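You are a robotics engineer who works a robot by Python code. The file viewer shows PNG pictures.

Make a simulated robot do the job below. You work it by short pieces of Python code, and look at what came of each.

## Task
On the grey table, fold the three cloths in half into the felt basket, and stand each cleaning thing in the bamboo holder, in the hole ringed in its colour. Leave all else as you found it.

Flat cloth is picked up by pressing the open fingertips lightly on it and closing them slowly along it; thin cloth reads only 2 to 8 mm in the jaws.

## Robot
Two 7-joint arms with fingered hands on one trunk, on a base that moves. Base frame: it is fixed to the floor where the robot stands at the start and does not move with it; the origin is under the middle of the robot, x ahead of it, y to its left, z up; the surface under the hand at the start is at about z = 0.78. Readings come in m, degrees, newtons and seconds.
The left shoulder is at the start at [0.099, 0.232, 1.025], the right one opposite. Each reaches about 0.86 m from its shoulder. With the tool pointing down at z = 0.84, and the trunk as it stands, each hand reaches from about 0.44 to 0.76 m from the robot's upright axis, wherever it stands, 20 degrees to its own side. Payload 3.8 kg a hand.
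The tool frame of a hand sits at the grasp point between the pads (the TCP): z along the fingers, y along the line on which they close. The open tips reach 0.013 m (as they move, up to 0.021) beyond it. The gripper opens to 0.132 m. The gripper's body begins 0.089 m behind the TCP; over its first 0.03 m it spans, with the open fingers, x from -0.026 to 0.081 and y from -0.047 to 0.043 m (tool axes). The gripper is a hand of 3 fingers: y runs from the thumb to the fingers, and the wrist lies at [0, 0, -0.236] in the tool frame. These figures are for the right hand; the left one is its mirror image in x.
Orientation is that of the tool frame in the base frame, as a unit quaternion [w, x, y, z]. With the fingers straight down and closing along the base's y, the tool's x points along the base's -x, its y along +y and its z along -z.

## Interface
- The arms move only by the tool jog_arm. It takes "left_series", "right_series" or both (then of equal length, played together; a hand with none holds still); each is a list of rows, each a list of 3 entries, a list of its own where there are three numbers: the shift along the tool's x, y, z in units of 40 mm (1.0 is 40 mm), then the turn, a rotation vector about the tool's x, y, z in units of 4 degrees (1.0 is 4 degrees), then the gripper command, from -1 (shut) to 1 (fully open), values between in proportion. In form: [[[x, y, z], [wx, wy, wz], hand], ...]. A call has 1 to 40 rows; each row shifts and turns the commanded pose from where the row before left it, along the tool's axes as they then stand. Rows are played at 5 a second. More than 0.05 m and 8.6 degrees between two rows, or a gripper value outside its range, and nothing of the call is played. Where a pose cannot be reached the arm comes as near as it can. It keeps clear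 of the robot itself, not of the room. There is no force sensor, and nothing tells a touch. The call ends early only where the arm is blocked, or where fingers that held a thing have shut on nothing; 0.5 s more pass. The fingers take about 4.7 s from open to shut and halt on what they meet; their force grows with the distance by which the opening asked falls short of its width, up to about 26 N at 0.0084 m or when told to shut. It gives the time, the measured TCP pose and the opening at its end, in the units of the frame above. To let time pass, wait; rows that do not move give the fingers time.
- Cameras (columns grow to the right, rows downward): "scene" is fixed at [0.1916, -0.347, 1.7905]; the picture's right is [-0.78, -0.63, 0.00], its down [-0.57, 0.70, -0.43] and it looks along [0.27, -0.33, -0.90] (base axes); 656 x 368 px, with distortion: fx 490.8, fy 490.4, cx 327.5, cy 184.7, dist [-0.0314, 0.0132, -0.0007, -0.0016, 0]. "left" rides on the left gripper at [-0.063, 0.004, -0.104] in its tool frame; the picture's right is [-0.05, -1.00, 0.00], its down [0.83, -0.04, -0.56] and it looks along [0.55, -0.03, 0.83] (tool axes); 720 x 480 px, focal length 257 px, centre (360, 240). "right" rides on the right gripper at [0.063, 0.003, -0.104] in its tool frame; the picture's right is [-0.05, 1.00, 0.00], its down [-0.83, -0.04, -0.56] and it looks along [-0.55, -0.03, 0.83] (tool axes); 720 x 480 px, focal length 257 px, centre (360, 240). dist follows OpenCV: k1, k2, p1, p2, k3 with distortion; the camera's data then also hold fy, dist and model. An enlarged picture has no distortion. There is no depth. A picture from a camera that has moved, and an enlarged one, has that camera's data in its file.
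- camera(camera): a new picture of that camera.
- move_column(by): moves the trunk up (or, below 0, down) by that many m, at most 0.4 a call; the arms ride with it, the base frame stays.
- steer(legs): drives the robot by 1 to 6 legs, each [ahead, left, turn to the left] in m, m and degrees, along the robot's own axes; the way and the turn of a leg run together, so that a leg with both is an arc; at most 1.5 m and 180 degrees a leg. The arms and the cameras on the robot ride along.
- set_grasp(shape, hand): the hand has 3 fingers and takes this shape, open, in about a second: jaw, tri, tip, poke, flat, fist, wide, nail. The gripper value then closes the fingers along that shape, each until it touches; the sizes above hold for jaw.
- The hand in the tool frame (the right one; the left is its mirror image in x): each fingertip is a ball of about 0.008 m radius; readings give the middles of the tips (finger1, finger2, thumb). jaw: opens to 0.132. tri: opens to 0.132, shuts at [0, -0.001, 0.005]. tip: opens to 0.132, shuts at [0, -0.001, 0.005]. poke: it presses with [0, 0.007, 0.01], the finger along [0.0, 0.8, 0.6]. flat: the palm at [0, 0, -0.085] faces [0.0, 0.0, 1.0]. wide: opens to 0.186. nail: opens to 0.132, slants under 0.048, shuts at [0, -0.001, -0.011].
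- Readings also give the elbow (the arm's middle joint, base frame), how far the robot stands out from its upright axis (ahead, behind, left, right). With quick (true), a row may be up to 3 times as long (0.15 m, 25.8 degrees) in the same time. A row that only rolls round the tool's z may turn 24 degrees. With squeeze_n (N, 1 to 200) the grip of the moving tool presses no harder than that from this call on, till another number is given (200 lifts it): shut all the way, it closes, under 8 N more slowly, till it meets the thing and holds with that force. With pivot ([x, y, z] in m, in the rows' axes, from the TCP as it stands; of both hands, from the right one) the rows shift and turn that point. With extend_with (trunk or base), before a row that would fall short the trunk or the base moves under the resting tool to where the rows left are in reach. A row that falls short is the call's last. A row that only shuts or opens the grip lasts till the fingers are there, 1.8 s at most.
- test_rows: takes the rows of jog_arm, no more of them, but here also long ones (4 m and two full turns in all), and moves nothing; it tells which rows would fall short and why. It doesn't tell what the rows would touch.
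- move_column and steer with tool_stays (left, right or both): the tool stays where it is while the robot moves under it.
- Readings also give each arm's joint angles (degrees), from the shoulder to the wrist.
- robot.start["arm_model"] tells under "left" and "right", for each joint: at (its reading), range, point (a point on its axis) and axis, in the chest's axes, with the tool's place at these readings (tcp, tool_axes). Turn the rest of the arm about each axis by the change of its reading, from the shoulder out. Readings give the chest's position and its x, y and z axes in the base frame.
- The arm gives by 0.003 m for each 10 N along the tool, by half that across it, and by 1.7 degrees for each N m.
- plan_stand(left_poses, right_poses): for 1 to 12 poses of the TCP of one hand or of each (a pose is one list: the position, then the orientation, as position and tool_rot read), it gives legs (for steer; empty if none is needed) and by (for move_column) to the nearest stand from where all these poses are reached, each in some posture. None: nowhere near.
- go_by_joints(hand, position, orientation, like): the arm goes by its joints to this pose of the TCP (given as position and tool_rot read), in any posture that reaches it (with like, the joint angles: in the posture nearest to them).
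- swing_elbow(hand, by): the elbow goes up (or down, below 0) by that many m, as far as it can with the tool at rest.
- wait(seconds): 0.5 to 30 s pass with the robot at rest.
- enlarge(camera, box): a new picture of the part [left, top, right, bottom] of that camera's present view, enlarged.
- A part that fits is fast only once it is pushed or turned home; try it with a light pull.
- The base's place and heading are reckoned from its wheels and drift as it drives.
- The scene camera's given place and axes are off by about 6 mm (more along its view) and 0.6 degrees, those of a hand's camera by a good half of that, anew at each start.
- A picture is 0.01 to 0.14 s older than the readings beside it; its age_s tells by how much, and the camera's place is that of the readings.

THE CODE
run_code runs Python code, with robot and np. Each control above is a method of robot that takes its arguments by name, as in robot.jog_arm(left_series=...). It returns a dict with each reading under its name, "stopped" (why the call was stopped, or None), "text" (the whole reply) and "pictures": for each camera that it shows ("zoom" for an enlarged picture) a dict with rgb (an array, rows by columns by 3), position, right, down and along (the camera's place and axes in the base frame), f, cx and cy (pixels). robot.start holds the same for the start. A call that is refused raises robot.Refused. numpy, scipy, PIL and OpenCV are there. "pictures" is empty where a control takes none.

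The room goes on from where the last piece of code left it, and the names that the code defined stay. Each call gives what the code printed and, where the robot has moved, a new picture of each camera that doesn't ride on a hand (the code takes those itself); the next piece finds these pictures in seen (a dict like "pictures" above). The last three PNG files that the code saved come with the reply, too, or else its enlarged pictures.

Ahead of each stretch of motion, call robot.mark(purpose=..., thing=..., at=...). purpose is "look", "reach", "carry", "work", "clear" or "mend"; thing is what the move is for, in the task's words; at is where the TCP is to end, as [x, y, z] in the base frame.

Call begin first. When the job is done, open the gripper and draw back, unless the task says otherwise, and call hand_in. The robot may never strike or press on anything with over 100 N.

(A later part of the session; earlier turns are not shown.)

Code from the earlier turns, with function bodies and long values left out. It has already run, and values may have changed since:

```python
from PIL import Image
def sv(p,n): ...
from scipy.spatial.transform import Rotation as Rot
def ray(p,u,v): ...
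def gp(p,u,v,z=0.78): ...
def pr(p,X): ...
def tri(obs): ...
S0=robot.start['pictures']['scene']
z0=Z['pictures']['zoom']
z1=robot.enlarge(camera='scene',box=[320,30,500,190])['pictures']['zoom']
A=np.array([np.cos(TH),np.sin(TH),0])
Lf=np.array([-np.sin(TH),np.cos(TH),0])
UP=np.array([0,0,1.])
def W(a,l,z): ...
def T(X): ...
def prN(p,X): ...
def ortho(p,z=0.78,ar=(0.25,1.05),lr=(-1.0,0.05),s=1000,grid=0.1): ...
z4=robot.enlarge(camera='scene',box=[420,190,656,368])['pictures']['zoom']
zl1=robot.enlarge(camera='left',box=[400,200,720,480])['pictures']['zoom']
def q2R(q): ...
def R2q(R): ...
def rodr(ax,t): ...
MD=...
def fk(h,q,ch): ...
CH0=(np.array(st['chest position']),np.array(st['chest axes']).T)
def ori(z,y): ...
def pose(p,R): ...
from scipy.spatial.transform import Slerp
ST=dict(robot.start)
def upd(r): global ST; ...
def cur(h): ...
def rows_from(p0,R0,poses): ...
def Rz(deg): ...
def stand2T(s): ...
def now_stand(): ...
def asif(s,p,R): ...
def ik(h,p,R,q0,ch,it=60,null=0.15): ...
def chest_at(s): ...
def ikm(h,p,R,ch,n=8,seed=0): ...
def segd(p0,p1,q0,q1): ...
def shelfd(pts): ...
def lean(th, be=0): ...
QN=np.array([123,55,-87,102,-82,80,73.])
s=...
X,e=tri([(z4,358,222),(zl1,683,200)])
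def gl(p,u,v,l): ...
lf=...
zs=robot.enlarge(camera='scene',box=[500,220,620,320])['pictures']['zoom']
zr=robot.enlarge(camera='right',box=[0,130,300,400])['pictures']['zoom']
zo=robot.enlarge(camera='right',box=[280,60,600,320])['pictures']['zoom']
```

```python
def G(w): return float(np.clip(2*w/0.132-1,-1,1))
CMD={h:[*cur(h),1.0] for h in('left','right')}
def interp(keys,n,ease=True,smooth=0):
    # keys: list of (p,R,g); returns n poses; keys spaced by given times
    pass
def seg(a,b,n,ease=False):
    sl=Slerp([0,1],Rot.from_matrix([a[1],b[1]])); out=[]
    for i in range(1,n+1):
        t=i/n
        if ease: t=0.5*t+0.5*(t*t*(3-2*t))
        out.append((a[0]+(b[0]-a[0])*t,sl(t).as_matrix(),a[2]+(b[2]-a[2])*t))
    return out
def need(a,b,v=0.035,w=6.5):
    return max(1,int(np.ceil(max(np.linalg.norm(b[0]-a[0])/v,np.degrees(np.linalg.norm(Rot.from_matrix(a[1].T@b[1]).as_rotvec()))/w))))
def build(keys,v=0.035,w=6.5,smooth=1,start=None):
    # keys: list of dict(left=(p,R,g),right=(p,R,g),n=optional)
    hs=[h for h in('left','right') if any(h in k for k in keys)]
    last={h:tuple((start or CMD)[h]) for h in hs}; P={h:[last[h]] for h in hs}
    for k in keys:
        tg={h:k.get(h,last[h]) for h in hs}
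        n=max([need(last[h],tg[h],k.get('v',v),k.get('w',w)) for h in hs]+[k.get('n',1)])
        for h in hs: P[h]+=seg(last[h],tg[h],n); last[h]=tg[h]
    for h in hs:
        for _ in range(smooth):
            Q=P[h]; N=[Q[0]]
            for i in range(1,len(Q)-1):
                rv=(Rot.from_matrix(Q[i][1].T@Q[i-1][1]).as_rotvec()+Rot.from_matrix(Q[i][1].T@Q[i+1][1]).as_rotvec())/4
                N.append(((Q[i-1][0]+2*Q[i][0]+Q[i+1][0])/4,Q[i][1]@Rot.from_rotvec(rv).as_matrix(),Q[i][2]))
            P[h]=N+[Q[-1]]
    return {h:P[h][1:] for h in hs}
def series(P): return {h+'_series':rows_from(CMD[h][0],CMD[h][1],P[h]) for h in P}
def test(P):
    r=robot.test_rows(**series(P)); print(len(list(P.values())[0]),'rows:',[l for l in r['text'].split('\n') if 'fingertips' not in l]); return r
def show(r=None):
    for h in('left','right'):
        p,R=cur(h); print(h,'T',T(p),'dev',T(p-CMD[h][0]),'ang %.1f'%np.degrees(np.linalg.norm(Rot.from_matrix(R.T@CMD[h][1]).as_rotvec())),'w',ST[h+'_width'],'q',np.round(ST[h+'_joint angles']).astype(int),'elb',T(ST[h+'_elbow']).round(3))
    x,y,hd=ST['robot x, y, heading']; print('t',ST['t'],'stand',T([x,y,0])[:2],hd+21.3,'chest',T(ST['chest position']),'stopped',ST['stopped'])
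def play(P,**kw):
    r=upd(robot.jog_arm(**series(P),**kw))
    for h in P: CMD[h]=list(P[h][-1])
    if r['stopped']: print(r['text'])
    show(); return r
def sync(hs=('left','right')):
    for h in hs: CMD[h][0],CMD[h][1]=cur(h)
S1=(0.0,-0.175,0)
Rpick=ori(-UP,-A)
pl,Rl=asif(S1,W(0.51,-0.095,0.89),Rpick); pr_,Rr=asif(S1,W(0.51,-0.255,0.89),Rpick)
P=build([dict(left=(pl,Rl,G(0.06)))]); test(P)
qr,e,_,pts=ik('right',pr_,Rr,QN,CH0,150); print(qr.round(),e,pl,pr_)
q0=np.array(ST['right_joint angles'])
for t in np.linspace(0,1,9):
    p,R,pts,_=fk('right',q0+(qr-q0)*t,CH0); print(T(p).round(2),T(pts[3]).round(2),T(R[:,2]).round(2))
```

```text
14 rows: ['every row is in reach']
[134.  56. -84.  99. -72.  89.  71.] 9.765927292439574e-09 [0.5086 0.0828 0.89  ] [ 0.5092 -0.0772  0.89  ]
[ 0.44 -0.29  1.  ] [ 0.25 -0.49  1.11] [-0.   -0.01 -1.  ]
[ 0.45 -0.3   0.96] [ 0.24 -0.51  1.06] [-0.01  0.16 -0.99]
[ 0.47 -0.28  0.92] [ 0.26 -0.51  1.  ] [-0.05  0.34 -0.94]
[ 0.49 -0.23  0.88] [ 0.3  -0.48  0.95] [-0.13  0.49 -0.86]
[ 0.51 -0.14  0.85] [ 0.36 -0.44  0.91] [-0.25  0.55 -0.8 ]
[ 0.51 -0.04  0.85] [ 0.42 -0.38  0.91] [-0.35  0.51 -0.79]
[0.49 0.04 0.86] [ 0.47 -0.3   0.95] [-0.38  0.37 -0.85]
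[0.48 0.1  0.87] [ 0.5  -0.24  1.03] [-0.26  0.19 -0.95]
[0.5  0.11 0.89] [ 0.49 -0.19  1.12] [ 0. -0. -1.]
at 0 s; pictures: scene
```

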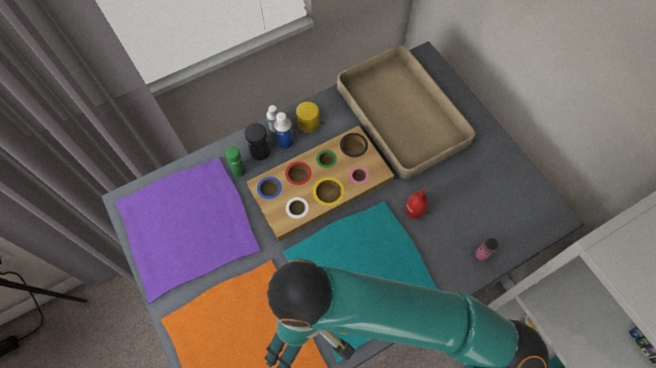

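```python
pl,Rl=asif(S1,W(0.51,-0.095,0.91),Rpick); pr_,Rr=asif(S1,W(0.51,-0.255,0.91),Rpick)
robot.mark(purpose='reach',thing='orange cloth',at=list(W(0.51,-0.095,0.91)))
play(build([dict(left=(pl,Rl,G(0.06)))]))
qr,e,_,pts=ik('right',pr_,Rr,QN,CH0,150)
robot.mark(purpose='reach',thing='orange cloth',at=list(W(0.51,-0.255,0.91)))
r=upd(robot.go_by_joints(hand='right',position=[float(x) for x in pr_],orientation=R2q(Rr),like=[float(x) for x in qr])); print(r['text'])
CMD['right']=[pr_,Rr,1.0]; show()
```

```text
left T [0.4435 0.2623 0.9098] dev [-0.0003  0.0004 -0.0002] ang 0.3 w 0.0578 q [136  58 -83  98 -71  91  70] elb [0.225 0.468 1.131]
right T [ 0.435  -0.2886  0.9964] dev [-0.0001 -0.      0.    ] ang 0.0 w 0.1319 q [-58  93 120 118 -60 111 122] elb [ 0.251 -0.492  1.116]
t 3.3 stand [-0.0014  0.0005] 21.5 chest [0.0494 0.0194 1.0135] stopped None
t: 10.5
left_position: [0.5083, 0.0831, 0.9099]
left_tool_rot: [-0.001, 0.708, -0.706, 0.002]
left_width: 0.0592
left_shape: jaw
left_fingertips: [[-0.0117, 0.0388, 0.0058], [0.0121, 0.0382, 0.0044], [-0.0001, -0.0388, 0.0043]]
left_joint angles: [136.5, 57.6, -83.6, 98.1, -70.2, 90.5, 70.2]
left_elbow: [0.379, 0.3529, 1.1331]
right_position: [0.5096, -0.0769, 0.9099]
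right_tool_rot: [0.001, 0.709, -0.705, -0.001]
right_width: 0.1319
right_shape: jaw
right_fingertips: [[0.0117, 0.0739, 0.005], [-0.0128, 0.0739, 0.0051], [-0.0002, -0.0751, 0.0038]]
right_joint angles: [134.7, 56.2, -80.9, 97.0, -71.4, 92.3, 70.3]
right_elbow: [0.385, -0.348, 1.1251]
trunk travel left (down, up): [-0.312, 0.17]
robot x, y, heading: [-0.0011, 0.001, 0.2]
stands out: [0.6, 0.29, 0.42, 0.41]
chest position: [0.0532, -0.0, 1.0128]
chest axes: [[0.8499, 0.0, -0.527], [0.0, 1.0, 0.0], [0.527, 0.0, 0.8499]]
left T [0.4434 0.2621 0.9099] dev [-0.0004  0.0002 -0.0001] ang 0.3 w 0.0592 q [136  58 -84  98 -70  90  70] elb [0.225 0.466 1.133]
right T [0.5027 0.1135 0.9099] dev [ 0.0003  0.0005 -0.0001] ang 0.2 w 0.1319 q [135  56 -81  97 -71  92  70] elb [ 0.485 -0.184  1.125]
t 10.5 stand [-0.0014  0.0005] 21.5 chest [0.0496 0.0193 1.0128] stopped None
at 11 s; pictures: scene
```

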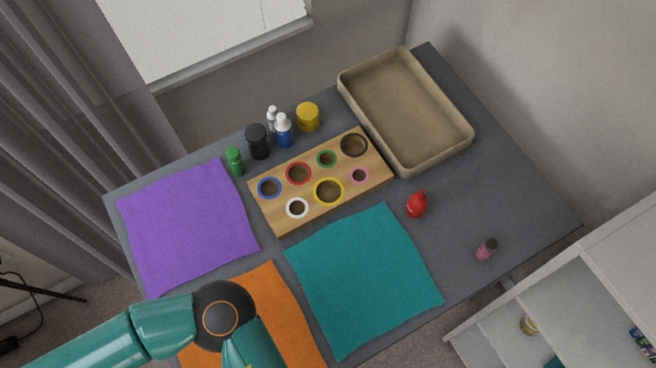

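```python
def cam(n): return robot.camera(camera=n)['pictures'][n]
S1p=seen['scene']; l1=cam('left'); r1=cam('right')
zA=robot.enlarge(camera='scene',box=[100,140,300,320])['pictures']['zoom']
zB=robot.enlarge(camera='scene',box=[270,190,460,368])['pictures']['zoom']
def leg_to(s,frm=None):
    t0,Q0=frm or now_stand(); t,Q=stand2T(s); d=(Q0.T@(t-t0))[:2]; th=Rot.from_matrix(Q0.T@Q).as_rotvec()[2]
    if abs(th)>1e-4:
        V=np.array([[np.sin(th),-(1-np.cos(th))],[1-np.cos(th),np.sin(th)]])/th; d=np.linalg.solve(V,d)
    return [float(d[0]),float(d[1]),float(np.degrees(th))]
def drive(*ss,**kw):
    legs=[];frm=now_stand()
    for s in ss: legs.append(leg_to(s,frm)); frm=stand2T(s)
    r=upd(robot.steer(legs=legs,**kw)); sync(); print(np.round(legs,3)); show(); return r
robot.mark(purpose='reach',thing='orange cloth',at=list(W(0.51,-0.255,0.91)))
r=drive(S1)
l2=cam('left'); r2=cam('right'); sv(l2,'l.png'); sv(r2,'r.png'); sv(l1,'l1.png')
```

```text
[[ -0.032  -0.174 -21.5  ]]
left T [ 0.5087 -0.0962  0.9101] dev [0. 0. 0.] ang 0.0 w 0.0592 q [136  58 -84  98 -70  90  70] elb [0.381 0.174 1.133]
right T [ 0.5084 -0.2567  0.9098] dev [0. 0. 0.] ang 0.0 w 0.1319 q [135  56 -81  97 -71  92  70] elb [ 0.383 -0.528  1.125]
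t 12.8 stand [ 0.0018 -0.1763] -0.09999999999999787 chest [ 0.0532 -0.1772  1.0126] stopped None
at 13 s; pictures: scene, l.png, r.png, l1.png
```

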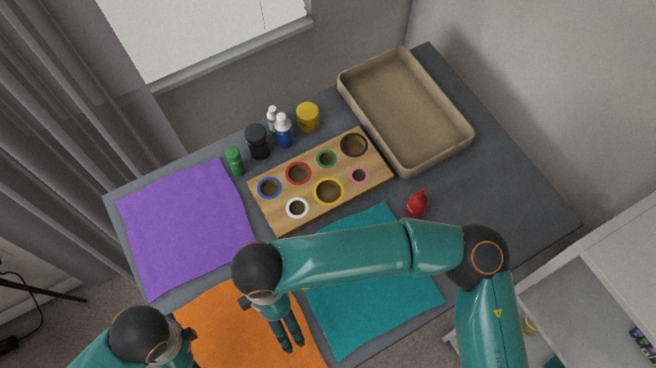

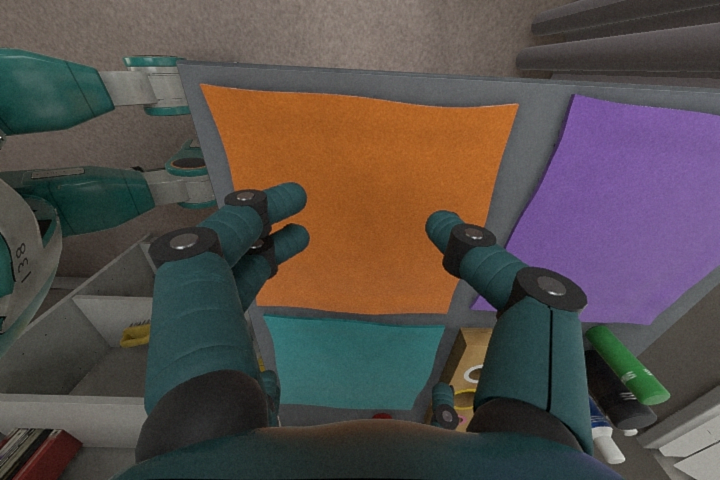

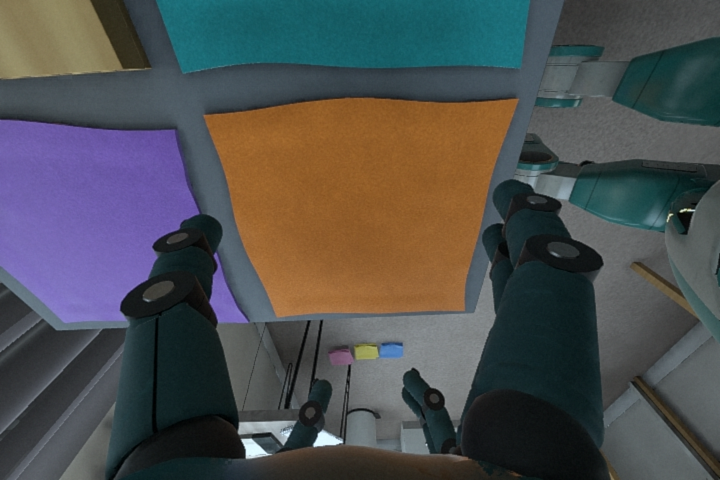

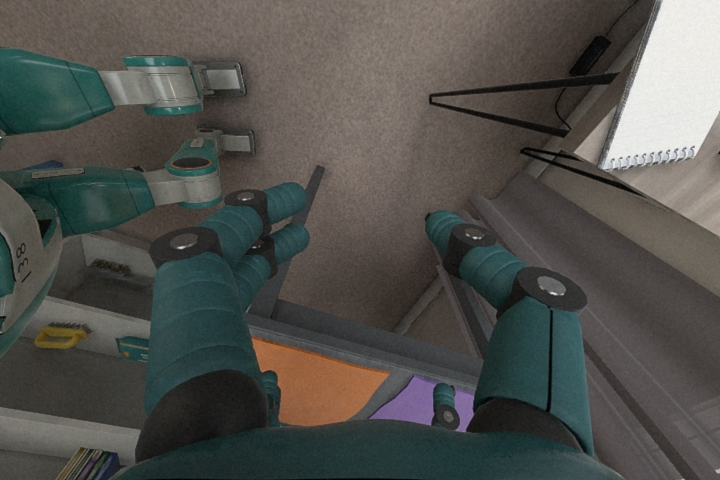

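```python
for n,(a,b) in dict(nl=((201,84),(464,311)),fl=((518,103),(277,316)),fr=((447,313),(204,115)),nr=((257,306),(518,99)),t_nl=((264,316),(521,68)),t_fl=((445,325),(183,73)),tabc=((178,65),(474,312))).items():
    X,e=tri([(l2,*a),(r2,*b)]); print(n,T(X),e,T(gp(l2,*a,0.782)),T(gp(r2,*b,0.782)))
print('knee',[T(tri([(l2,*a),(r2,*b)])[0]) for a,b in (((180,80),(521,160)),((218,185),(538,80)),((100,88),(582,183)),((145,190),(627,82)))])
for p,uv in((l2,(62,225)),(r2,(665,235)),(l2,(45,300)),(r2,(675,290))):
    o,d=ray(p,*uv); print([T(o+d*(z-o[2])/d[2]).round(3) for z in(0.85,0.78,0.72,0.65)])
im=np.hstack([ortho(l2,0.782,(0.33,0.72),(-0.38,0.0),1500,0.05),ortho(r2,0.782,(0.33,0.72),(-0.38,0.0),1500,0.05)]); Image.fromarray(im).save('o.png')
```

```text
nl [ 0.3839 -0.049   0.7845] [0.001, 0.001] [ 0.3838 -0.0491  0.782 ] [ 0.3814 -0.0454  0.782 ]
fl [ 0.6319 -0.049   0.7832] [0.001, 0.001] [ 0.6337 -0.0491  0.782 ] [ 0.6314 -0.0482  0.782 ]
fr [ 0.6336 -0.2948  0.786 ] [0.0012, 0.0012] [ 0.6372 -0.3001  0.782 ] [ 0.6345 -0.2945  0.782 ]
nr [ 0.3856 -0.2938  0.7868] [0.0011, 0.0011] [ 0.3843 -0.2987  0.782 ] [ 0.3818 -0.2932  0.782 ]
t_nl [ 0.3903 -0.3139  0.7865] [0.0022, 0.0022] [ 0.3904 -0.3182  0.782 ] [ 0.3855 -0.3138  0.782 ]
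t_fl [ 0.6392 -0.3235  0.783 ] [0.0006, 0.0006] [ 0.6404 -0.325   0.782 ] [ 0.6391 -0.3235  0.782 ]
tabc [ 0.3662 -0.0378  0.7773] [0.0011, 0.0011] [ 0.3702 -0.0377  0.782 ] [ 0.3678 -0.0428  0.782 ]
knee [array([ 0.0636, -0.0801,  0.2756]), array([ 0.1722, -0.2839,  0.4306]), array([ 0.0343, -0.0873,  0.4747]), array([ 0.0488, -0.277 ,  0.4907])]
[array([ 0.291, -0.14 ,  0.85 ]), array([ 0.2  , -0.186,  0.78 ]), array([ 0.122, -0.225,  0.72 ]), array([ 0.03 , -0.271,  0.65 ])]
[array([ 0.281, -0.204,  0.85 ]), array([ 0.185, -0.154,  0.78 ]), array([ 0.102, -0.111,  0.72 ]), array([ 0.006, -0.062,  0.65 ])]
[array([ 0.229, -0.222,  0.85 ]), array([ 0.112, -0.303,  0.78 ]), array([ 0.011, -0.372,  0.72 ]), array([-0.107, -0.453,  0.65 ])]
[array([ 0.238, -0.144,  0.85 ]), array([ 0.123, -0.069,  0.78 ]), array([ 0.024, -0.004,  0.72 ]), array([-0.091,  0.071,  0.65 ])]
at 13 s; pictures: o.png
```

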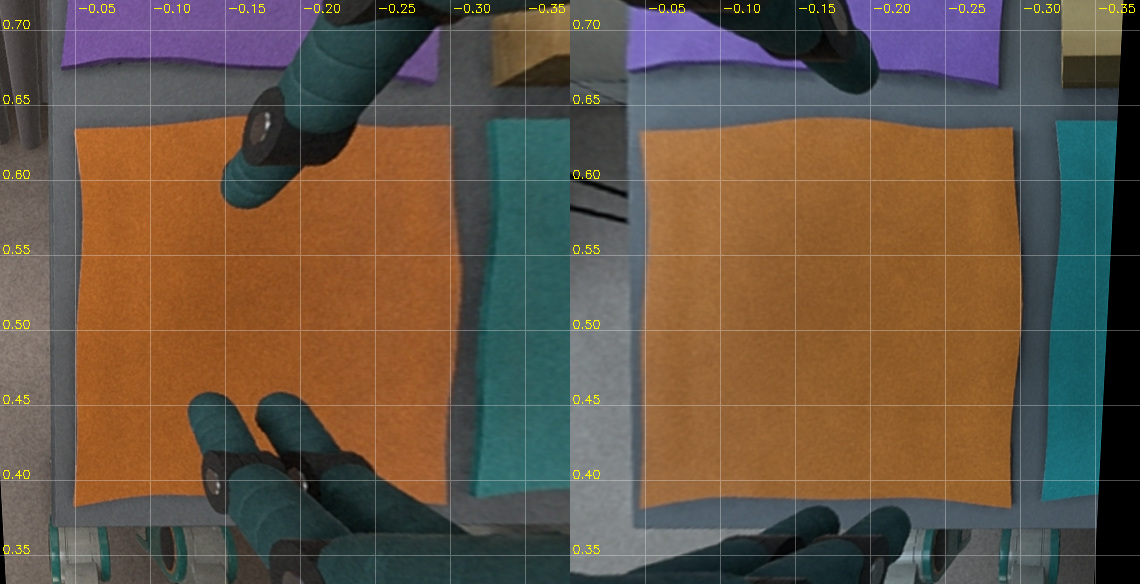

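```python
robot.mark(purpose='reach',thing='orange cloth',at=list(W(0.511,-0.254,0.796)))
CMD['right'][2]=G(0.06)
def both(pl,pr_,Rl,Rr=None,g=None,**k):
    return dict(left=(pl,Rl,g),right=(pr_,Rl if Rr is None else Rr,g),**k)
g=G(0.06)
P=build([both(W(0.511,-0.094,0.815),W(0.511,-0.254,0.815),Rpick,g=g,n=9),both(W(0.511,-0.094,0.797),W(0.511,-0.254,0.797),Rpick,g=g,n=5)])
play(P)
def tips():
    for h in('left','right'): print(h,ST[h+'_fingertips'])
tips()
l3=cam('left'); r3=cam('right'); sv(l3,'l.png'); sv(r3,'r.png')
```

```text
left T [ 0.5105 -0.0947  0.7975] dev [-0.0005 -0.0007  0.0005] ang 0.2 w 0.0596 q [126  56 -88 102 -81  80  73] elb [0.395 0.179 1.078]
right T [ 0.5115 -0.2546  0.7975] dev [ 0.0005 -0.0006  0.0005] ang 0.2 w 0.0601 q [124  54 -85 101 -82  82  73] elb [ 0.397 -0.529  1.069]
t 16.0 stand [ 0.0017 -0.1767] -0.1999999999999993 chest [ 0.0533 -0.1784  1.0126] stopped None
left [[-0.0117, 0.0388, 0.0058], [0.0121, 0.0382, 0.0044], [-0.0001, -0.0388, 0.0043]]
right [[0.0115, 0.0379, 0.0053], [-0.0114, 0.0378, 0.0054], [0.0, -0.0406, 0.0032]]
at 16 s; pictures: scene, l.png, r.png
```

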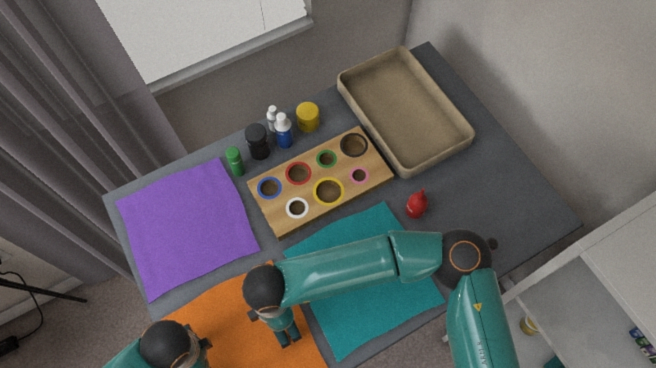

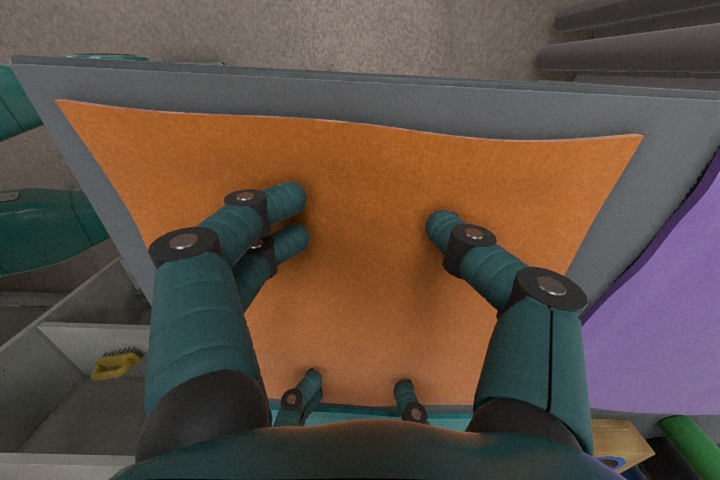

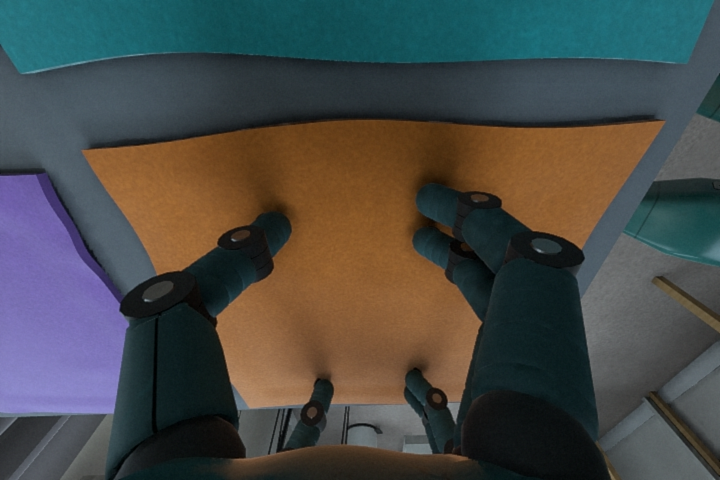

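```python
print([ (T(X),e) for X,e in (tri([(l2,201,84),(l3,55,100)]),tri([(l2,518,103),(l3,643,135)]),tri([(r2,204,115),(r3,82,150)]),tri([(r2,518,99),(r3,664,121)]))])
robot.mark(purpose='work',thing='orange cloth',at=list(W(0.511,-0.254,0.792)))
play(build([both(W(0.511,-0.094,0.792),W(0.511,-0.254,0.792),Rpick,g=g,n=3)])); tips()
```

```text
[(array([ 0.3841, -0.0486,  0.7827]), [0.0004, 0.0004]), (array([ 0.634 , -0.0493,  0.7814]), [0.0001, 0.0001]), (array([ 0.6338, -0.294 ,  0.7829]), [0.0006, 0.0006]), (array([ 0.3826, -0.2931,  0.7835]), [0.0002, 0.0002])]
left T [ 0.5106 -0.0946  0.7968] dev [-0.0004 -0.0006  0.0048] ang 0.2 w 0.0596 q [126  56 -89 102 -80  80  72] elb [0.395 0.178 1.081]
right T [ 0.5112 -0.2545  0.7954] dev [ 0.0002 -0.0005  0.0034] ang 0.1 w 0.0603 q [124  54 -85 101 -82  82  73] elb [ 0.398 -0.528  1.068]
t 16.9 stand [ 0.0018 -0.1767] -0.1999999999999993 chest [ 0.0526 -0.1785  1.0132] stopped None
left [[-0.0122, 0.0371, 0.0047], [0.012, 0.0364, 0.0053], [-0.0001, -0.0388, 0.0043]]
right [[0.0115, 0.0379, 0.0053], [-0.0114, 0.0378, 0.0054], [0.0, -0.0406, 0.0032]]
at 17 s; pictures: scene
```

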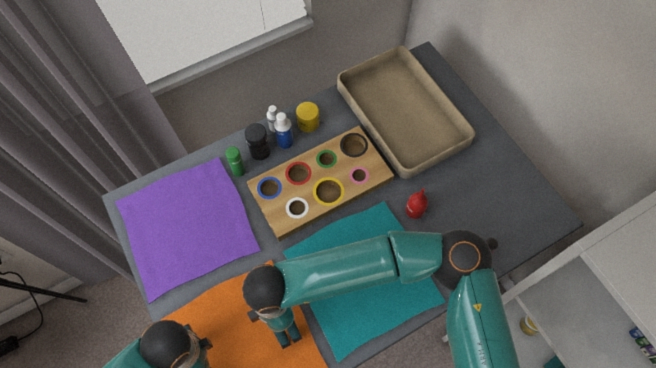

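```python
robot.mark(purpose='work',thing='orange cloth',at=list(W(0.511,-0.254,0.793)))
P=build([both(W(0.511,-0.094,0.794),W(0.511,-0.254,0.793),Rpick,g=G(0.056),n=1),both(W(0.511,-0.094,0.794),W(0.511,-0.254,0.793),Rpick,g=-1,n=14),both(W(0.511,-0.094,0.794),W(0.511,-0.254,0.793),Rpick,g=-1,n=2)],smooth=0)
play(P); tips()
l4=cam('left'); r4=cam('right'); sv(l4,'l.png'); sv(r4,'r.png')
```

```text
left T [ 0.5092 -0.0947  0.7956] dev [-0.0018 -0.0007  0.0016] ang 0.3 w 0.0131 q [126  56 -89 102 -80  80  72] elb [0.396 0.177 1.081]
right T [ 0.5099 -0.2545  0.7945] dev [-0.0011 -0.0005  0.0015] ang 0.2 w 0.0135 q [124  54 -85 101 -82  82  73] elb [ 0.397 -0.529  1.068]
t 23.8 stand [ 0.0017 -0.1767] -0.1999999999999993 chest [ 0.0525 -0.1785  1.0132] stopped None
left [[-0.0121, 0.01, 0.0032], [0.0117, 0.0108, 0.0032], [-0.0007, -0.0103, 0.0008]]
right [[0.0122, 0.0112, 0.0042], [-0.0117, 0.0125, 0.0039], [-0.0003, -0.0083, 0.0006]]
at 24 s; pictures: scene, l.png, r.png
```

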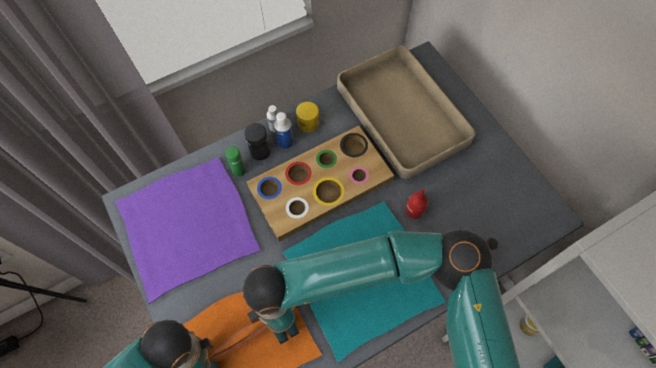

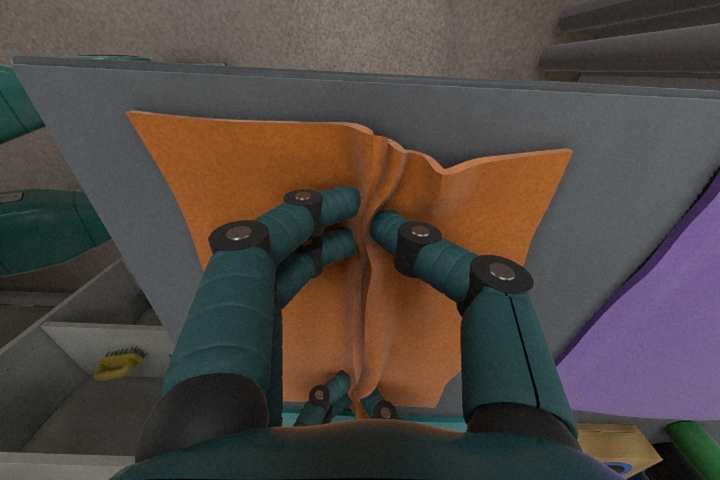

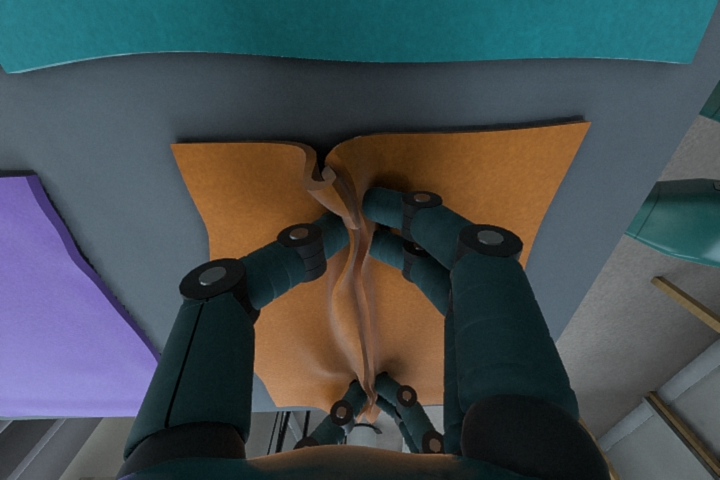

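```python
print([T(gp(p,*uv,0.783)) for p,uv in((l4,(127,111)),(l4,(573,150)),(r4,(171,144)),(r4,(590,122)))])
SB=(0.16,-0.32,-42)
ch=chest_at(SB)
def chk(s,pl,Rl,pr_,Rr):
    ch=chest_at(s); ql,el,_,a=ik('left',pl,Rl,QN,ch,150); qr,er,_,b=ik('right',pr_,Rr,QN,ch,150)
    print('err %.3f %.3f'%(el,er),ql.round(0),qr.round(0),'arms %.3f'%min(segd(a[3],a[5],b[3],b[5]),segd(a[3],a[5],b[5],pr_),segd(a[5],pl,b[5],pr_)),'shelf %.3f'%shelfd(b),'elb',T(b[3]).round(2))
for s in (SB,(0.17,-0.33,-40),(0.16,-0.30,-40)):
  print(s)
  for l,z,thl,bl,thr,br in((-0.72,1.03,45,15,45,15),(-0.76,1.0,45,15,45,15),(-0.80,0.91,42,15,38,15),(-0.76,0.85,35,15,30,12),(-0.72,0.805,25,15,22,10)):
    chk(s,W(0.878,l,z),lean(thl,bl),W(0.718,l,z),lean(thr,br))
```

```text
[array([ 0.411 , -0.0505,  0.783 ]), array([ 0.6012, -0.0566,  0.783 ]), array([ 0.5894, -0.2942,  0.783 ]), array([ 0.4137, -0.2943,  0.783 ])]
(0.16, -0.32, -42)
err 0.000 0.000 [126.  58. -65.  57. -90.  63. -14.] [ 150.   11.  -92.   41. -106.   92.   99.] arms 0.145 shelf 0.145 elb [ 0.37 -0.63  1.15]
err 0.000 0.000 [126.  51. -67.  48. -89.  59. -16.] [ 146.   15.  -94.   45. -108.   89.  100.] arms 0.143 shelf 0.121 elb [ 0.37 -0.66  1.14]
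err 0.000 0.000 [122.  40. -72.  34. -87.  52. -22.] [ 137.   20.  -93.   48. -108.   81.  103.] arms 0.143 shelf 0.070 elb [ 0.36 -0.7   1.09]
err 0.000 0.000 [118.  45. -75.  45. -90.  54. -17.] [ 133.   15.  -93.   44. -103.   81.  104.] arms 0.139 shelf 0.065 elb [ 0.37 -0.69  1.07]
err 0.000 0.000 [116.  47. -79.  48. -92.  59. -16.] [130.  11. -91.  40. -98.  79. 105.] arms 0.129 shelf 0.072 elb [ 0.38 -0.67  1.04]
(0.17, -0.33, -40)
err 0.000 0.000 [126.  57. -65.  59. -90.  63. -12.] [ 150.   17.  -93.   51. -105.   95.  105.] arms 0.147 shelf 0.129 elb [ 0.38 -0.66  1.16]
err 0.000 0.000 [126.  50. -67.  51. -90.  59. -14.] [ 146.   21.  -94.   55. -107.   91.  106.] arms 0.145 shelf 0.109 elb [ 0.37 -0.69  1.15]
err 0.000 0.000 [122.  40. -72.  38. -88.  52. -19.] [ 137.   26.  -94.   58. -108.   83.  108.] arms 0.146 shelf 0.064 elb [ 0.37 -0.73  1.1 ]
err 0.000 0.000 [118.  45. -75.  49. -92.  54. -14.] [ 134.   22.  -93.   55. -103.   82.  111.] arms 0.141 shelf 0.054 elb [ 0.38 -0.72  1.08]
err 0.000 0.000 [117.  46. -79.  51. -93.  59. -14.] [130.  18. -92.  52. -98.  80. 112.] arms 0.131 shelf 0.051 elb [ 0.39 -0.71  1.05]
(0.16, -0.3, -40)
err 0.000 0.000 [128.  50. -66.  46. -88.  62. -18.] [ 149.   17.  -93.   46. -106.   92.  100.] arms 0.141 shelf 0.149 elb [ 0.37 -0.63  1.15]
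err 0.000 0.000 [129.  40. -68.  32. -86.  58. -24.] [ 145.   21.  -94.   49. -108.   88.  101.] arms 0.133 shelf 0.125 elb [ 0.37 -0.66  1.14]
err 0.012 0.000 [125.  29. -75.  19. -80.  52. -30.] [ 136.   25.  -93.   51. -109.   81.  102.] arms 0.133 shelf 0.073 elb [ 0.36 -0.7   1.1 ]
err 0.000 0.000 [121.  33. -74.  26. -86.  54. -27.] [ 132.   21.  -93.   48. -103.   80.  105.] arms 0.129 shelf 0.068 elb [ 0.37 -0.69  1.07]
err 0.000 0.000 [119.  35. -78.  31. -89.  60. -24.] [129.  17. -91.  44. -98.  79. 105.] arms 0.122 shelf 0.073 elb [ 0.38 -0.67  1.05]
at 24 s; pictures: none, as the robot has not moved
```

```python
def carry_pose(z=1.04,l=-0.74,sep=0.16,s=None):
    s=s or SB
    pl,Rl=asif(s,W(0.798+sep/2,l,z),lean(45,12)); pr_,Rr=asif(s,W(0.798-sep/2,l,z),lean(45,12)); return pl,Rl,pr_,Rr
def pairkeys(a,b,ts,g=-1):
    # rigid pair interpolation: a,b=(pl,Rl,pr,Rr)
    out=[];ca,cb=(a[0]+a[2])/2,(b[0]+b[2])/2;da,db=a[0]-a[2],b[0]-b[2]
    aa,ab=np.arctan2(da[1],da[0]),np.arctan2(db[1],db[0]); ab=aa+(ab-aa+np.pi)%(2*np.pi)-np.pi
    sl=Slerp([0,1],Rot.from_matrix([a[1],b[1]]));sr=Slerp([0,1],Rot.from_matrix([a[3],b[3]]))
    for t in ts:
        an=aa+(ab-aa)*t; L=np.linalg.norm(da[:2])*(1-t)+np.linalg.norm(db[:2])*t; d=np.array([np.cos(an)*L,np.sin(an)*L,da[2]*(1-t)+db[2]*t]); c=ca+(cb-ca)*t
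        out.append(both(c+d/2,c-d/2,sl(t).as_matrix(),sr(t).as_matrix(),g=g))
    return out
a=(W(0.511,-0.094,0.92),rodr(Lf,np.radians(-8))@Rpick,W(0.511,-0.254,0.92),rodr(Lf,np.radians(-8))@Rpick); print(T(a[1][:,2]))
b=carry_pose()
keys=[both(W(0.511,-0.094,0.815),W(0.511,-0.254,0.815),Rpick,g=-1,n=3),both(a[0],a[2],a[1],g=-1,n=6)]+pairkeys(a,b,np.linspace(0,1,15)[1:])
P=build(keys,v=0.045,w=8); r=test(P)
if 'every row is in reach' in r['text']:
    robot.mark(purpose='work',thing='orange cloth',at=list(b[2]))
    play(P); tips()
    l5=cam('left'); r5=cam('right'); sv(l5,'l.png'); sv(r5,'r.png')
```

```text
[ 0.1392  0.     -0.9903]
23 rows: ['every row is in reach']
left T [ 0.8161 -0.0124  1.0399] dev [-0.0008 -0.0011 -0.0001] ang 0.3 w 0.0112 q [131  52 -70  43 -80  63 -23] elb [0.398 0.151 1.108]
right T [ 0.6972 -0.119   1.0409] dev [-0.0004 -0.001   0.0009] ang 0.0 w 0.0115 q [ 150    5  -94   25 -104   92   90] elb [ 0.35  -0.241  1.137]
t 28.9 stand [ 0.0017 -0.1767] -0.1999999999999993 chest [ 0.0534 -0.1783  1.0124] stopped None
left [[-0.0117, 0.0087, 0.0031], [0.0118, 0.0079, 0.0028], [0.0009, -0.0115, 0.0019]]
right [[0.0126, 0.0084, 0.0025], [-0.0118, 0.0115, 0.0044], [0.0, -0.01, 0.0024]]
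at 29 s; pictures: scene, l.png, r.png
```

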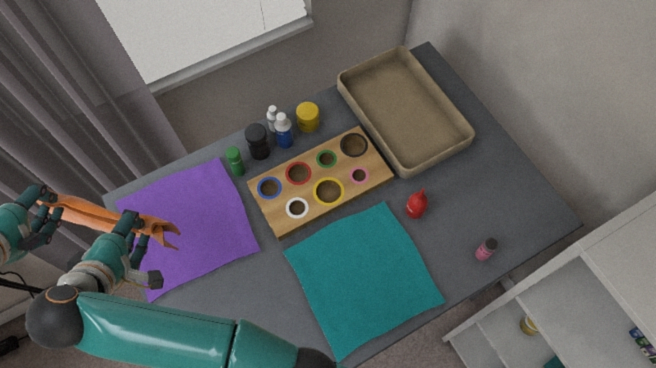

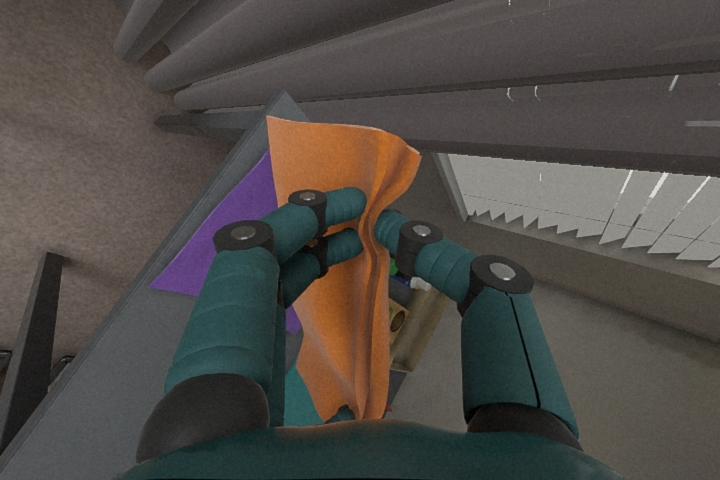

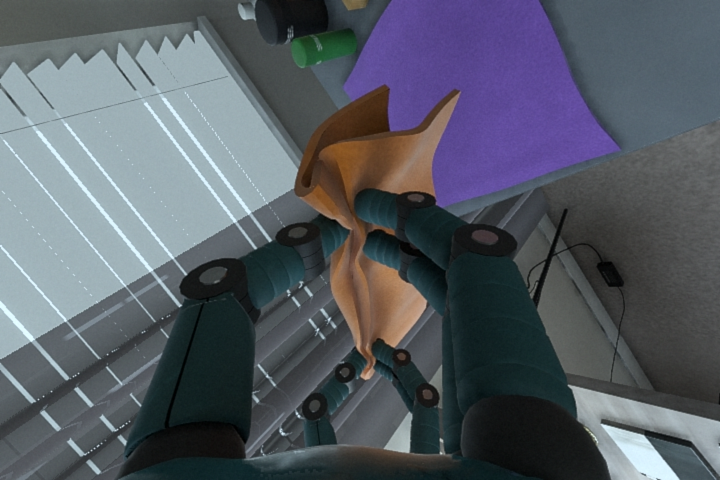

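```python
print([T(gp(l5,*uv,0.03)).round(3) for uv in((120,60),(150,90),(180,106))], [T(gp(l2,*uv,0.03)).round(3) for uv in((518,60),(532,24))])
print(T(gp(l5,52,254,0)),T(gp(l5,156,122,0)))
z=robot.enlarge(camera='scene',box=[20,160,200,280])['pictures']['zoom']; sv(z,'z.png')
print(T(tri([(S0,160,97),(r5,203,17)])[0]))
```

```text
[array([1.001, 0.091, 0.03 ]), array([0.988, 0.007, 0.03 ]), array([ 1.009, -0.07 ,  0.03 ])] [array([1.003, 0.014, 0.03 ]), array([1.01 , 0.102, 0.03 ])]
[ 0.4261 -0.0667  0.    ] [ 0.9236 -0.0543  0.    ]
[ 0.8295 -0.279   1.0469]
at 30 s; pictures: z.png
```

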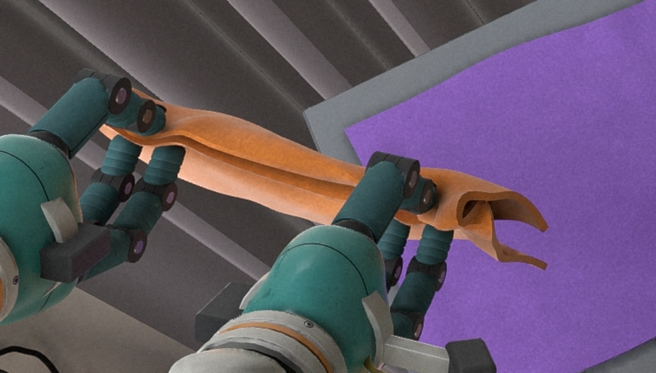

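```python
robot.mark(purpose='carry',thing='orange cloth',at=list(W(0.718,-0.74,1.04)))
r=drive(SB); print(r['stands out'])
l6=cam('left'); r6=cam('right'); sv(l6,'l.png'); sv(r6,'r.png')
z=robot.enlarge(camera='scene',box=[300,0,560,200])['pictures']['zoom']; sv(z,'z.png')
```

```text
[[  0.204  -0.078 -41.8  ]]
left T [ 0.8782 -0.7477  1.0403] dev [0. 0. 0.] ang 0.0 w 0.0104 q [131  52 -70  43 -80  63 -22] elb [ 0.677 -0.347  1.108]
right T [ 0.7191 -0.7472  1.0416] dev [0. 0. 0.] ang 0.0 w 0.0103 q [ 150    5  -94   25 -104   92   89] elb [ 0.379 -0.606  1.137]
t 32.4 stand [ 0.1598 -0.327 ] -42.2 chest [ 0.2007 -0.3599  1.0122] stopped None
[0.83, 0.29, 0.4, 0.31]
at 33 s; pictures: scene, l.png, r.png, z.png
```

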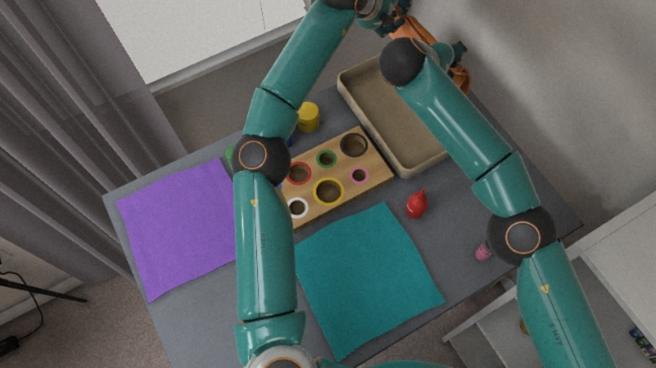

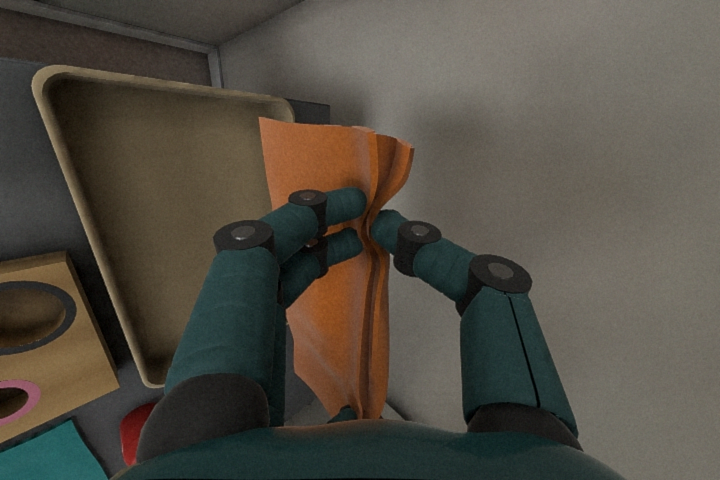

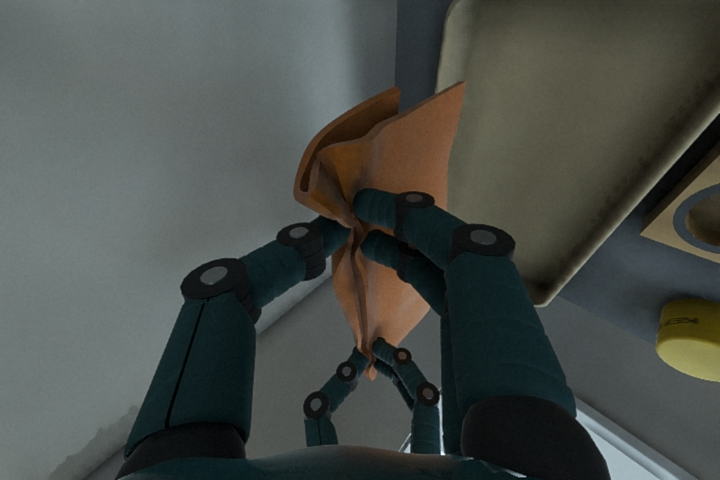

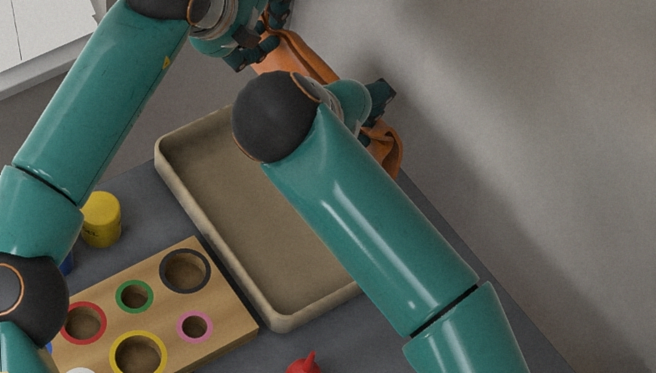

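```python
ar,lr=(0.58,1.0),(-0.92,-0.55)
im=np.hstack([ortho(p,0.83,ar,lr,1100,0.05) for p in(S0,l6,r6)]); Image.fromarray(im).save('o.png')
def ga(p,u,v,a):
    o,d=ray(p,u,v); return T(o+d*(a-o@A)/(d@A))
print(T(l6['position']),T(r6['position']))
for nm,p,uv in(('r low',r6,(465,81)),('r up',r6,(398,87)),('l',l6,(259,117))):
    o,d=ray(p,*uv); print(nm,[T(o+d*(z-o[2])/d[2]).round(3) for z in(0.96,0.94,0.92)])
print('holder far right corner',T(tri([(l6,68,251),(r6,641,234)])[0]),tri([(l6,68,251),(r6,641,234)])[1],T(gp(z0,461,88,0.81)))
print('basket far left rim',T(tri([(l6,37,70),(r6,545,306)])[0]),T(gp(z1,160,101,0.83)))
```

```text
[ 0.9187 -0.6646  1.1194] [ 0.636  -0.6828  1.1006]
r low [array([ 0.676, -0.75 ,  0.96 ]), array([ 0.681, -0.759,  0.94 ]), array([ 0.687, -0.769,  0.92 ])]
r up [array([ 0.685, -0.792,  0.96 ]), array([ 0.692, -0.807,  0.94 ]), array([ 0.698, -0.823,  0.92 ])]
l [array([ 0.927, -0.741,  0.96 ]), array([ 0.928, -0.751,  0.94 ]), array([ 0.929, -0.761,  0.92 ])]
holder far right corner [ 0.8154 -0.6291  0.8054] [0.0063, 0.0063] [ 0.8075 -0.6236  0.81  ]
basket far left rim [ 0.9492 -0.6488  0.8205] [ 0.9508 -0.6506  0.83  ]
at 33 s; pictures: o.png
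```

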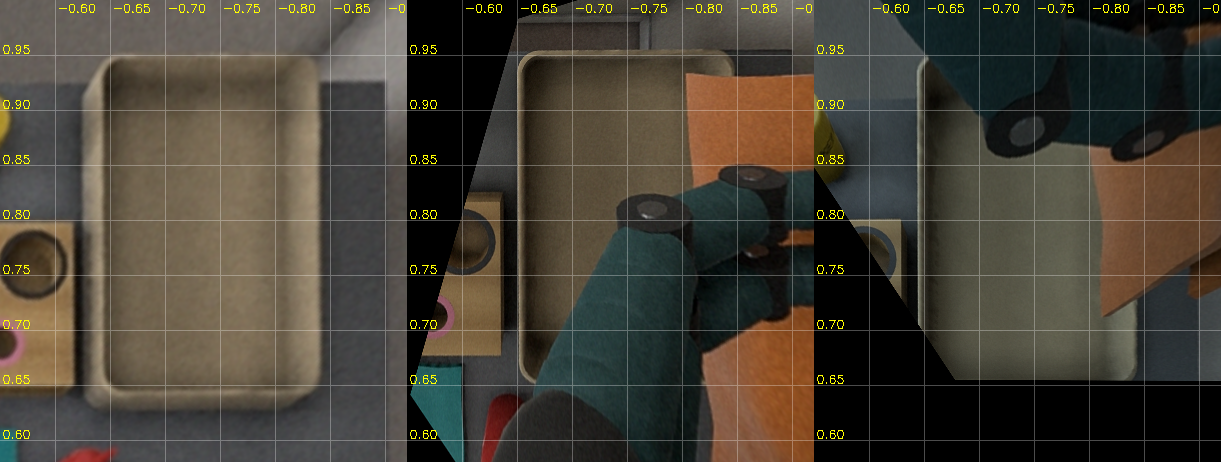

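```python
def toolpt(h,p,u,v,x):
    P,R=cur(h); o,d=ray(p,u,v); o=R.T@(o-P); d=R.T@d; return (o+d*(x-o[0])/d[0]).round(4)
print('finger',[toolpt('left',l6,*uv,-0.023) for uv in((307,195),(243,231),(205,420))])
print('thumb',[toolpt('left',l6,*uv,-0.012) for uv in((418,230),(501,272))])
print('outline',[toolpt('left',l6,*uv,-0.012) for uv in((285,207),(213,250),(175,350),(150,400))])
print('w60 finger',[toolpt('left',l6,*uv,-0.023) for uv in((245,197),(183,241))],'thumb',[toolpt('left',l6,*uv,-0.012) for uv in((473,233),(550,285))])
print('open finger',[toolpt('left',l6,*uv,-0.023) for uv in((190,197),(168,244))],'thumb',[toolpt('left',l6,*uv,-0.012) for uv in((537,237),(552,287))])
```

```text
finger [array([-0.023 ,  0.0209, -0.015 ]), array([-0.023 ,  0.0345, -0.0418]), array([-0.023 ,  0.0218, -0.0888])]
thumb [array([-0.012 , -0.0221, -0.0185]), array([-0.012 , -0.0441, -0.0421])]
outline [array([-0.012 ,  0.0329, -0.0041]), array([-0.012 ,  0.0481, -0.0368]), array([-0.012 ,  0.0394, -0.072 ]), array([-0.012 ,  0.038 , -0.0817])]
w60 finger [array([-0.023 ,  0.0422, -0.0193]), array([-0.023 ,  0.0478, -0.0479])] thumb [array([-0.012 , -0.0437, -0.0189]), array([-0.012 , -0.0566, -0.0473])]
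open finger [array([-0.023 ,  0.0604, -0.0213]), array([-0.023 ,  0.0507, -0.0495])] thumb [array([-0.012 , -0.0687, -0.0198]), array([-0.012 , -0.0567, -0.0481])]
at 33 s; pictures: none, as the robot has not moved
```

```python
AC=0.799
def bk(l,z,th,be=14,g=-1,sep=0.16,ac=None,**k):
    ac=AC if ac is None else ac
    return both(W(ac+sep/2,l,z),W(ac-sep/2,l,z),lean(th,be),lean(th,be-3),g=g,**k)
k1=[bk(-0.765,0.96,43,n=4),bk(-0.782,0.905,40,n=4),bk(-0.783,0.885,38,n=2),bk(-0.762,0.868,35,n=3),bk(-0.742,0.848,30,n=3)]
k2=[bk(-0.722,0.825,24,n=3),bk(-0.714,0.815,21,n=2)]
r=test(build(k1+k2))
if 'every row is in reach' in r['text']:
    robot.mark(purpose='carry',thing='orange cloth',at=list(W(AC-0.08,-0.742,0.848)))
    play(build(k1))
    l7=cam('left'); r7=cam('right'); sv(l7,'l.png'); sv(r7,'r.png')
    z=robot.enlarge(camera='scene',box=[320,20,520,190])['pictures']['zoom']; sv(z,'z.png')
```

```text
21 rows: ['every row is in reach']
left T [ 0.8782 -0.7441  0.8478] dev [-0.0008 -0.0021 -0.0002] ang 0.3 w 0.0103 q [119  48 -78  47 -88  58 -18] elb [ 0.682 -0.364  1.039]
right T [ 0.7203 -0.743   0.8487] dev [ 0.0013 -0.001   0.0007] ang 0.4 w 0.009 q [ 134   12  -93   43 -102   82  106] elb [ 0.38  -0.676  1.066]
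t 38.5 stand [ 0.1599 -0.3274] -42.3 chest [ 0.2007 -0.3612  1.0125] stopped None
at 39 s; pictures: scene, l.png, r.png, z.png
```

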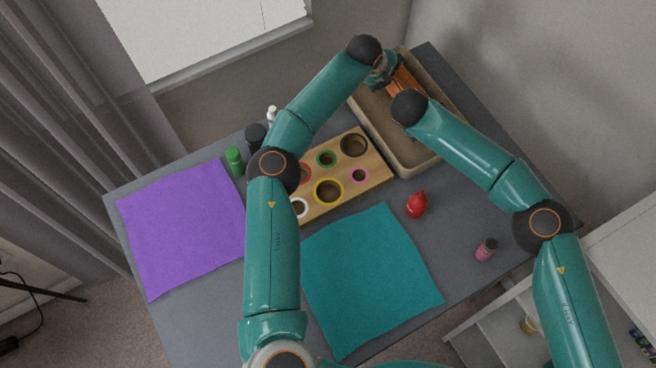

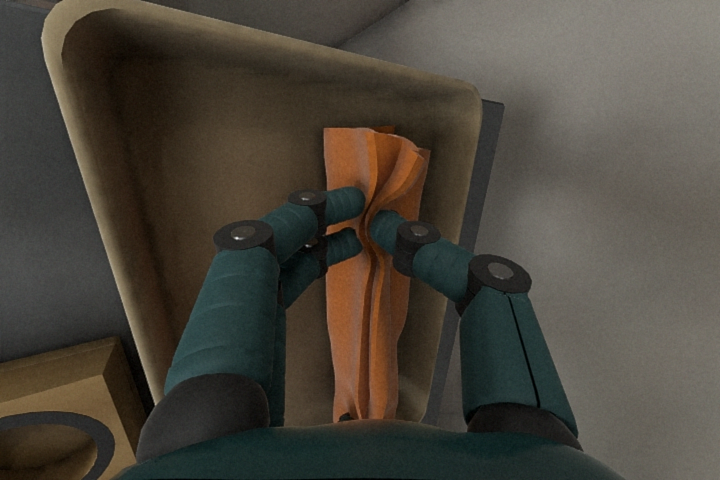

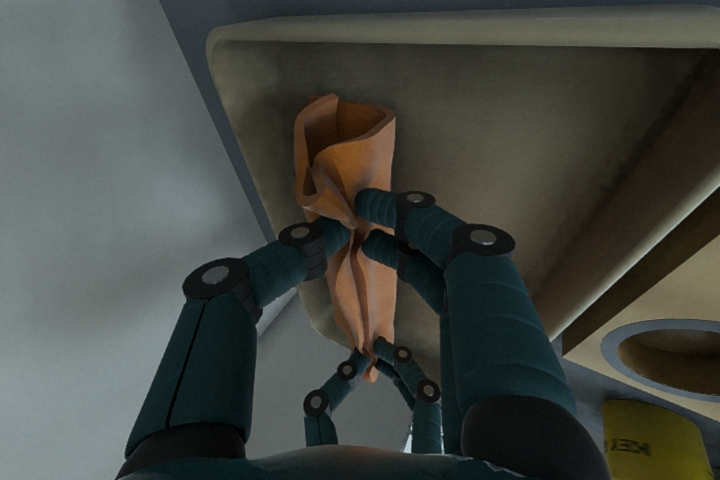

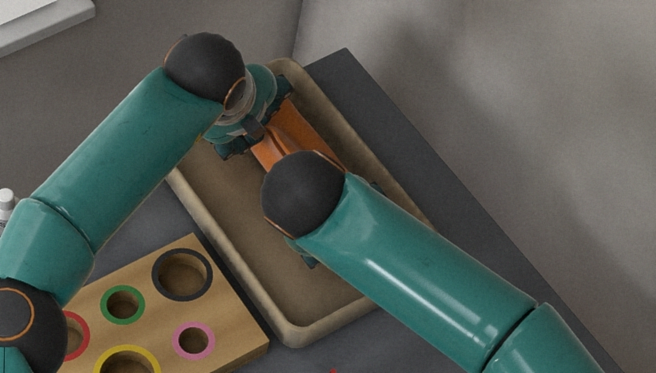

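```python
zl=robot.enlarge(camera='left',box=[290,90,470,220])['pictures']['zoom']; sv(zl,'l.png')
zr=robot.enlarge(camera='right',box=[260,70,440,220])['pictures']['zoom']; sv(zr,'r.png')
for p,uv in((l7,(395,126)),(l7,(431,150)),(l7,(324,128)),(r7,(310,98)),(r7,(333,94)),(r7,(396,113))): print(T(gp(p,*uv,0.79)))
```

```text
[ 0.93   -0.8038  0.79  ]
[ 0.9155 -0.8416  0.79  ]
[ 0.9247 -0.7501  0.79  ]
[ 0.6865 -0.8094  0.79  ]
[ 0.6826 -0.7917  0.79  ]
[ 0.688 -0.752  0.79 ]
at 39 s; pictures: l.png, r.png
```

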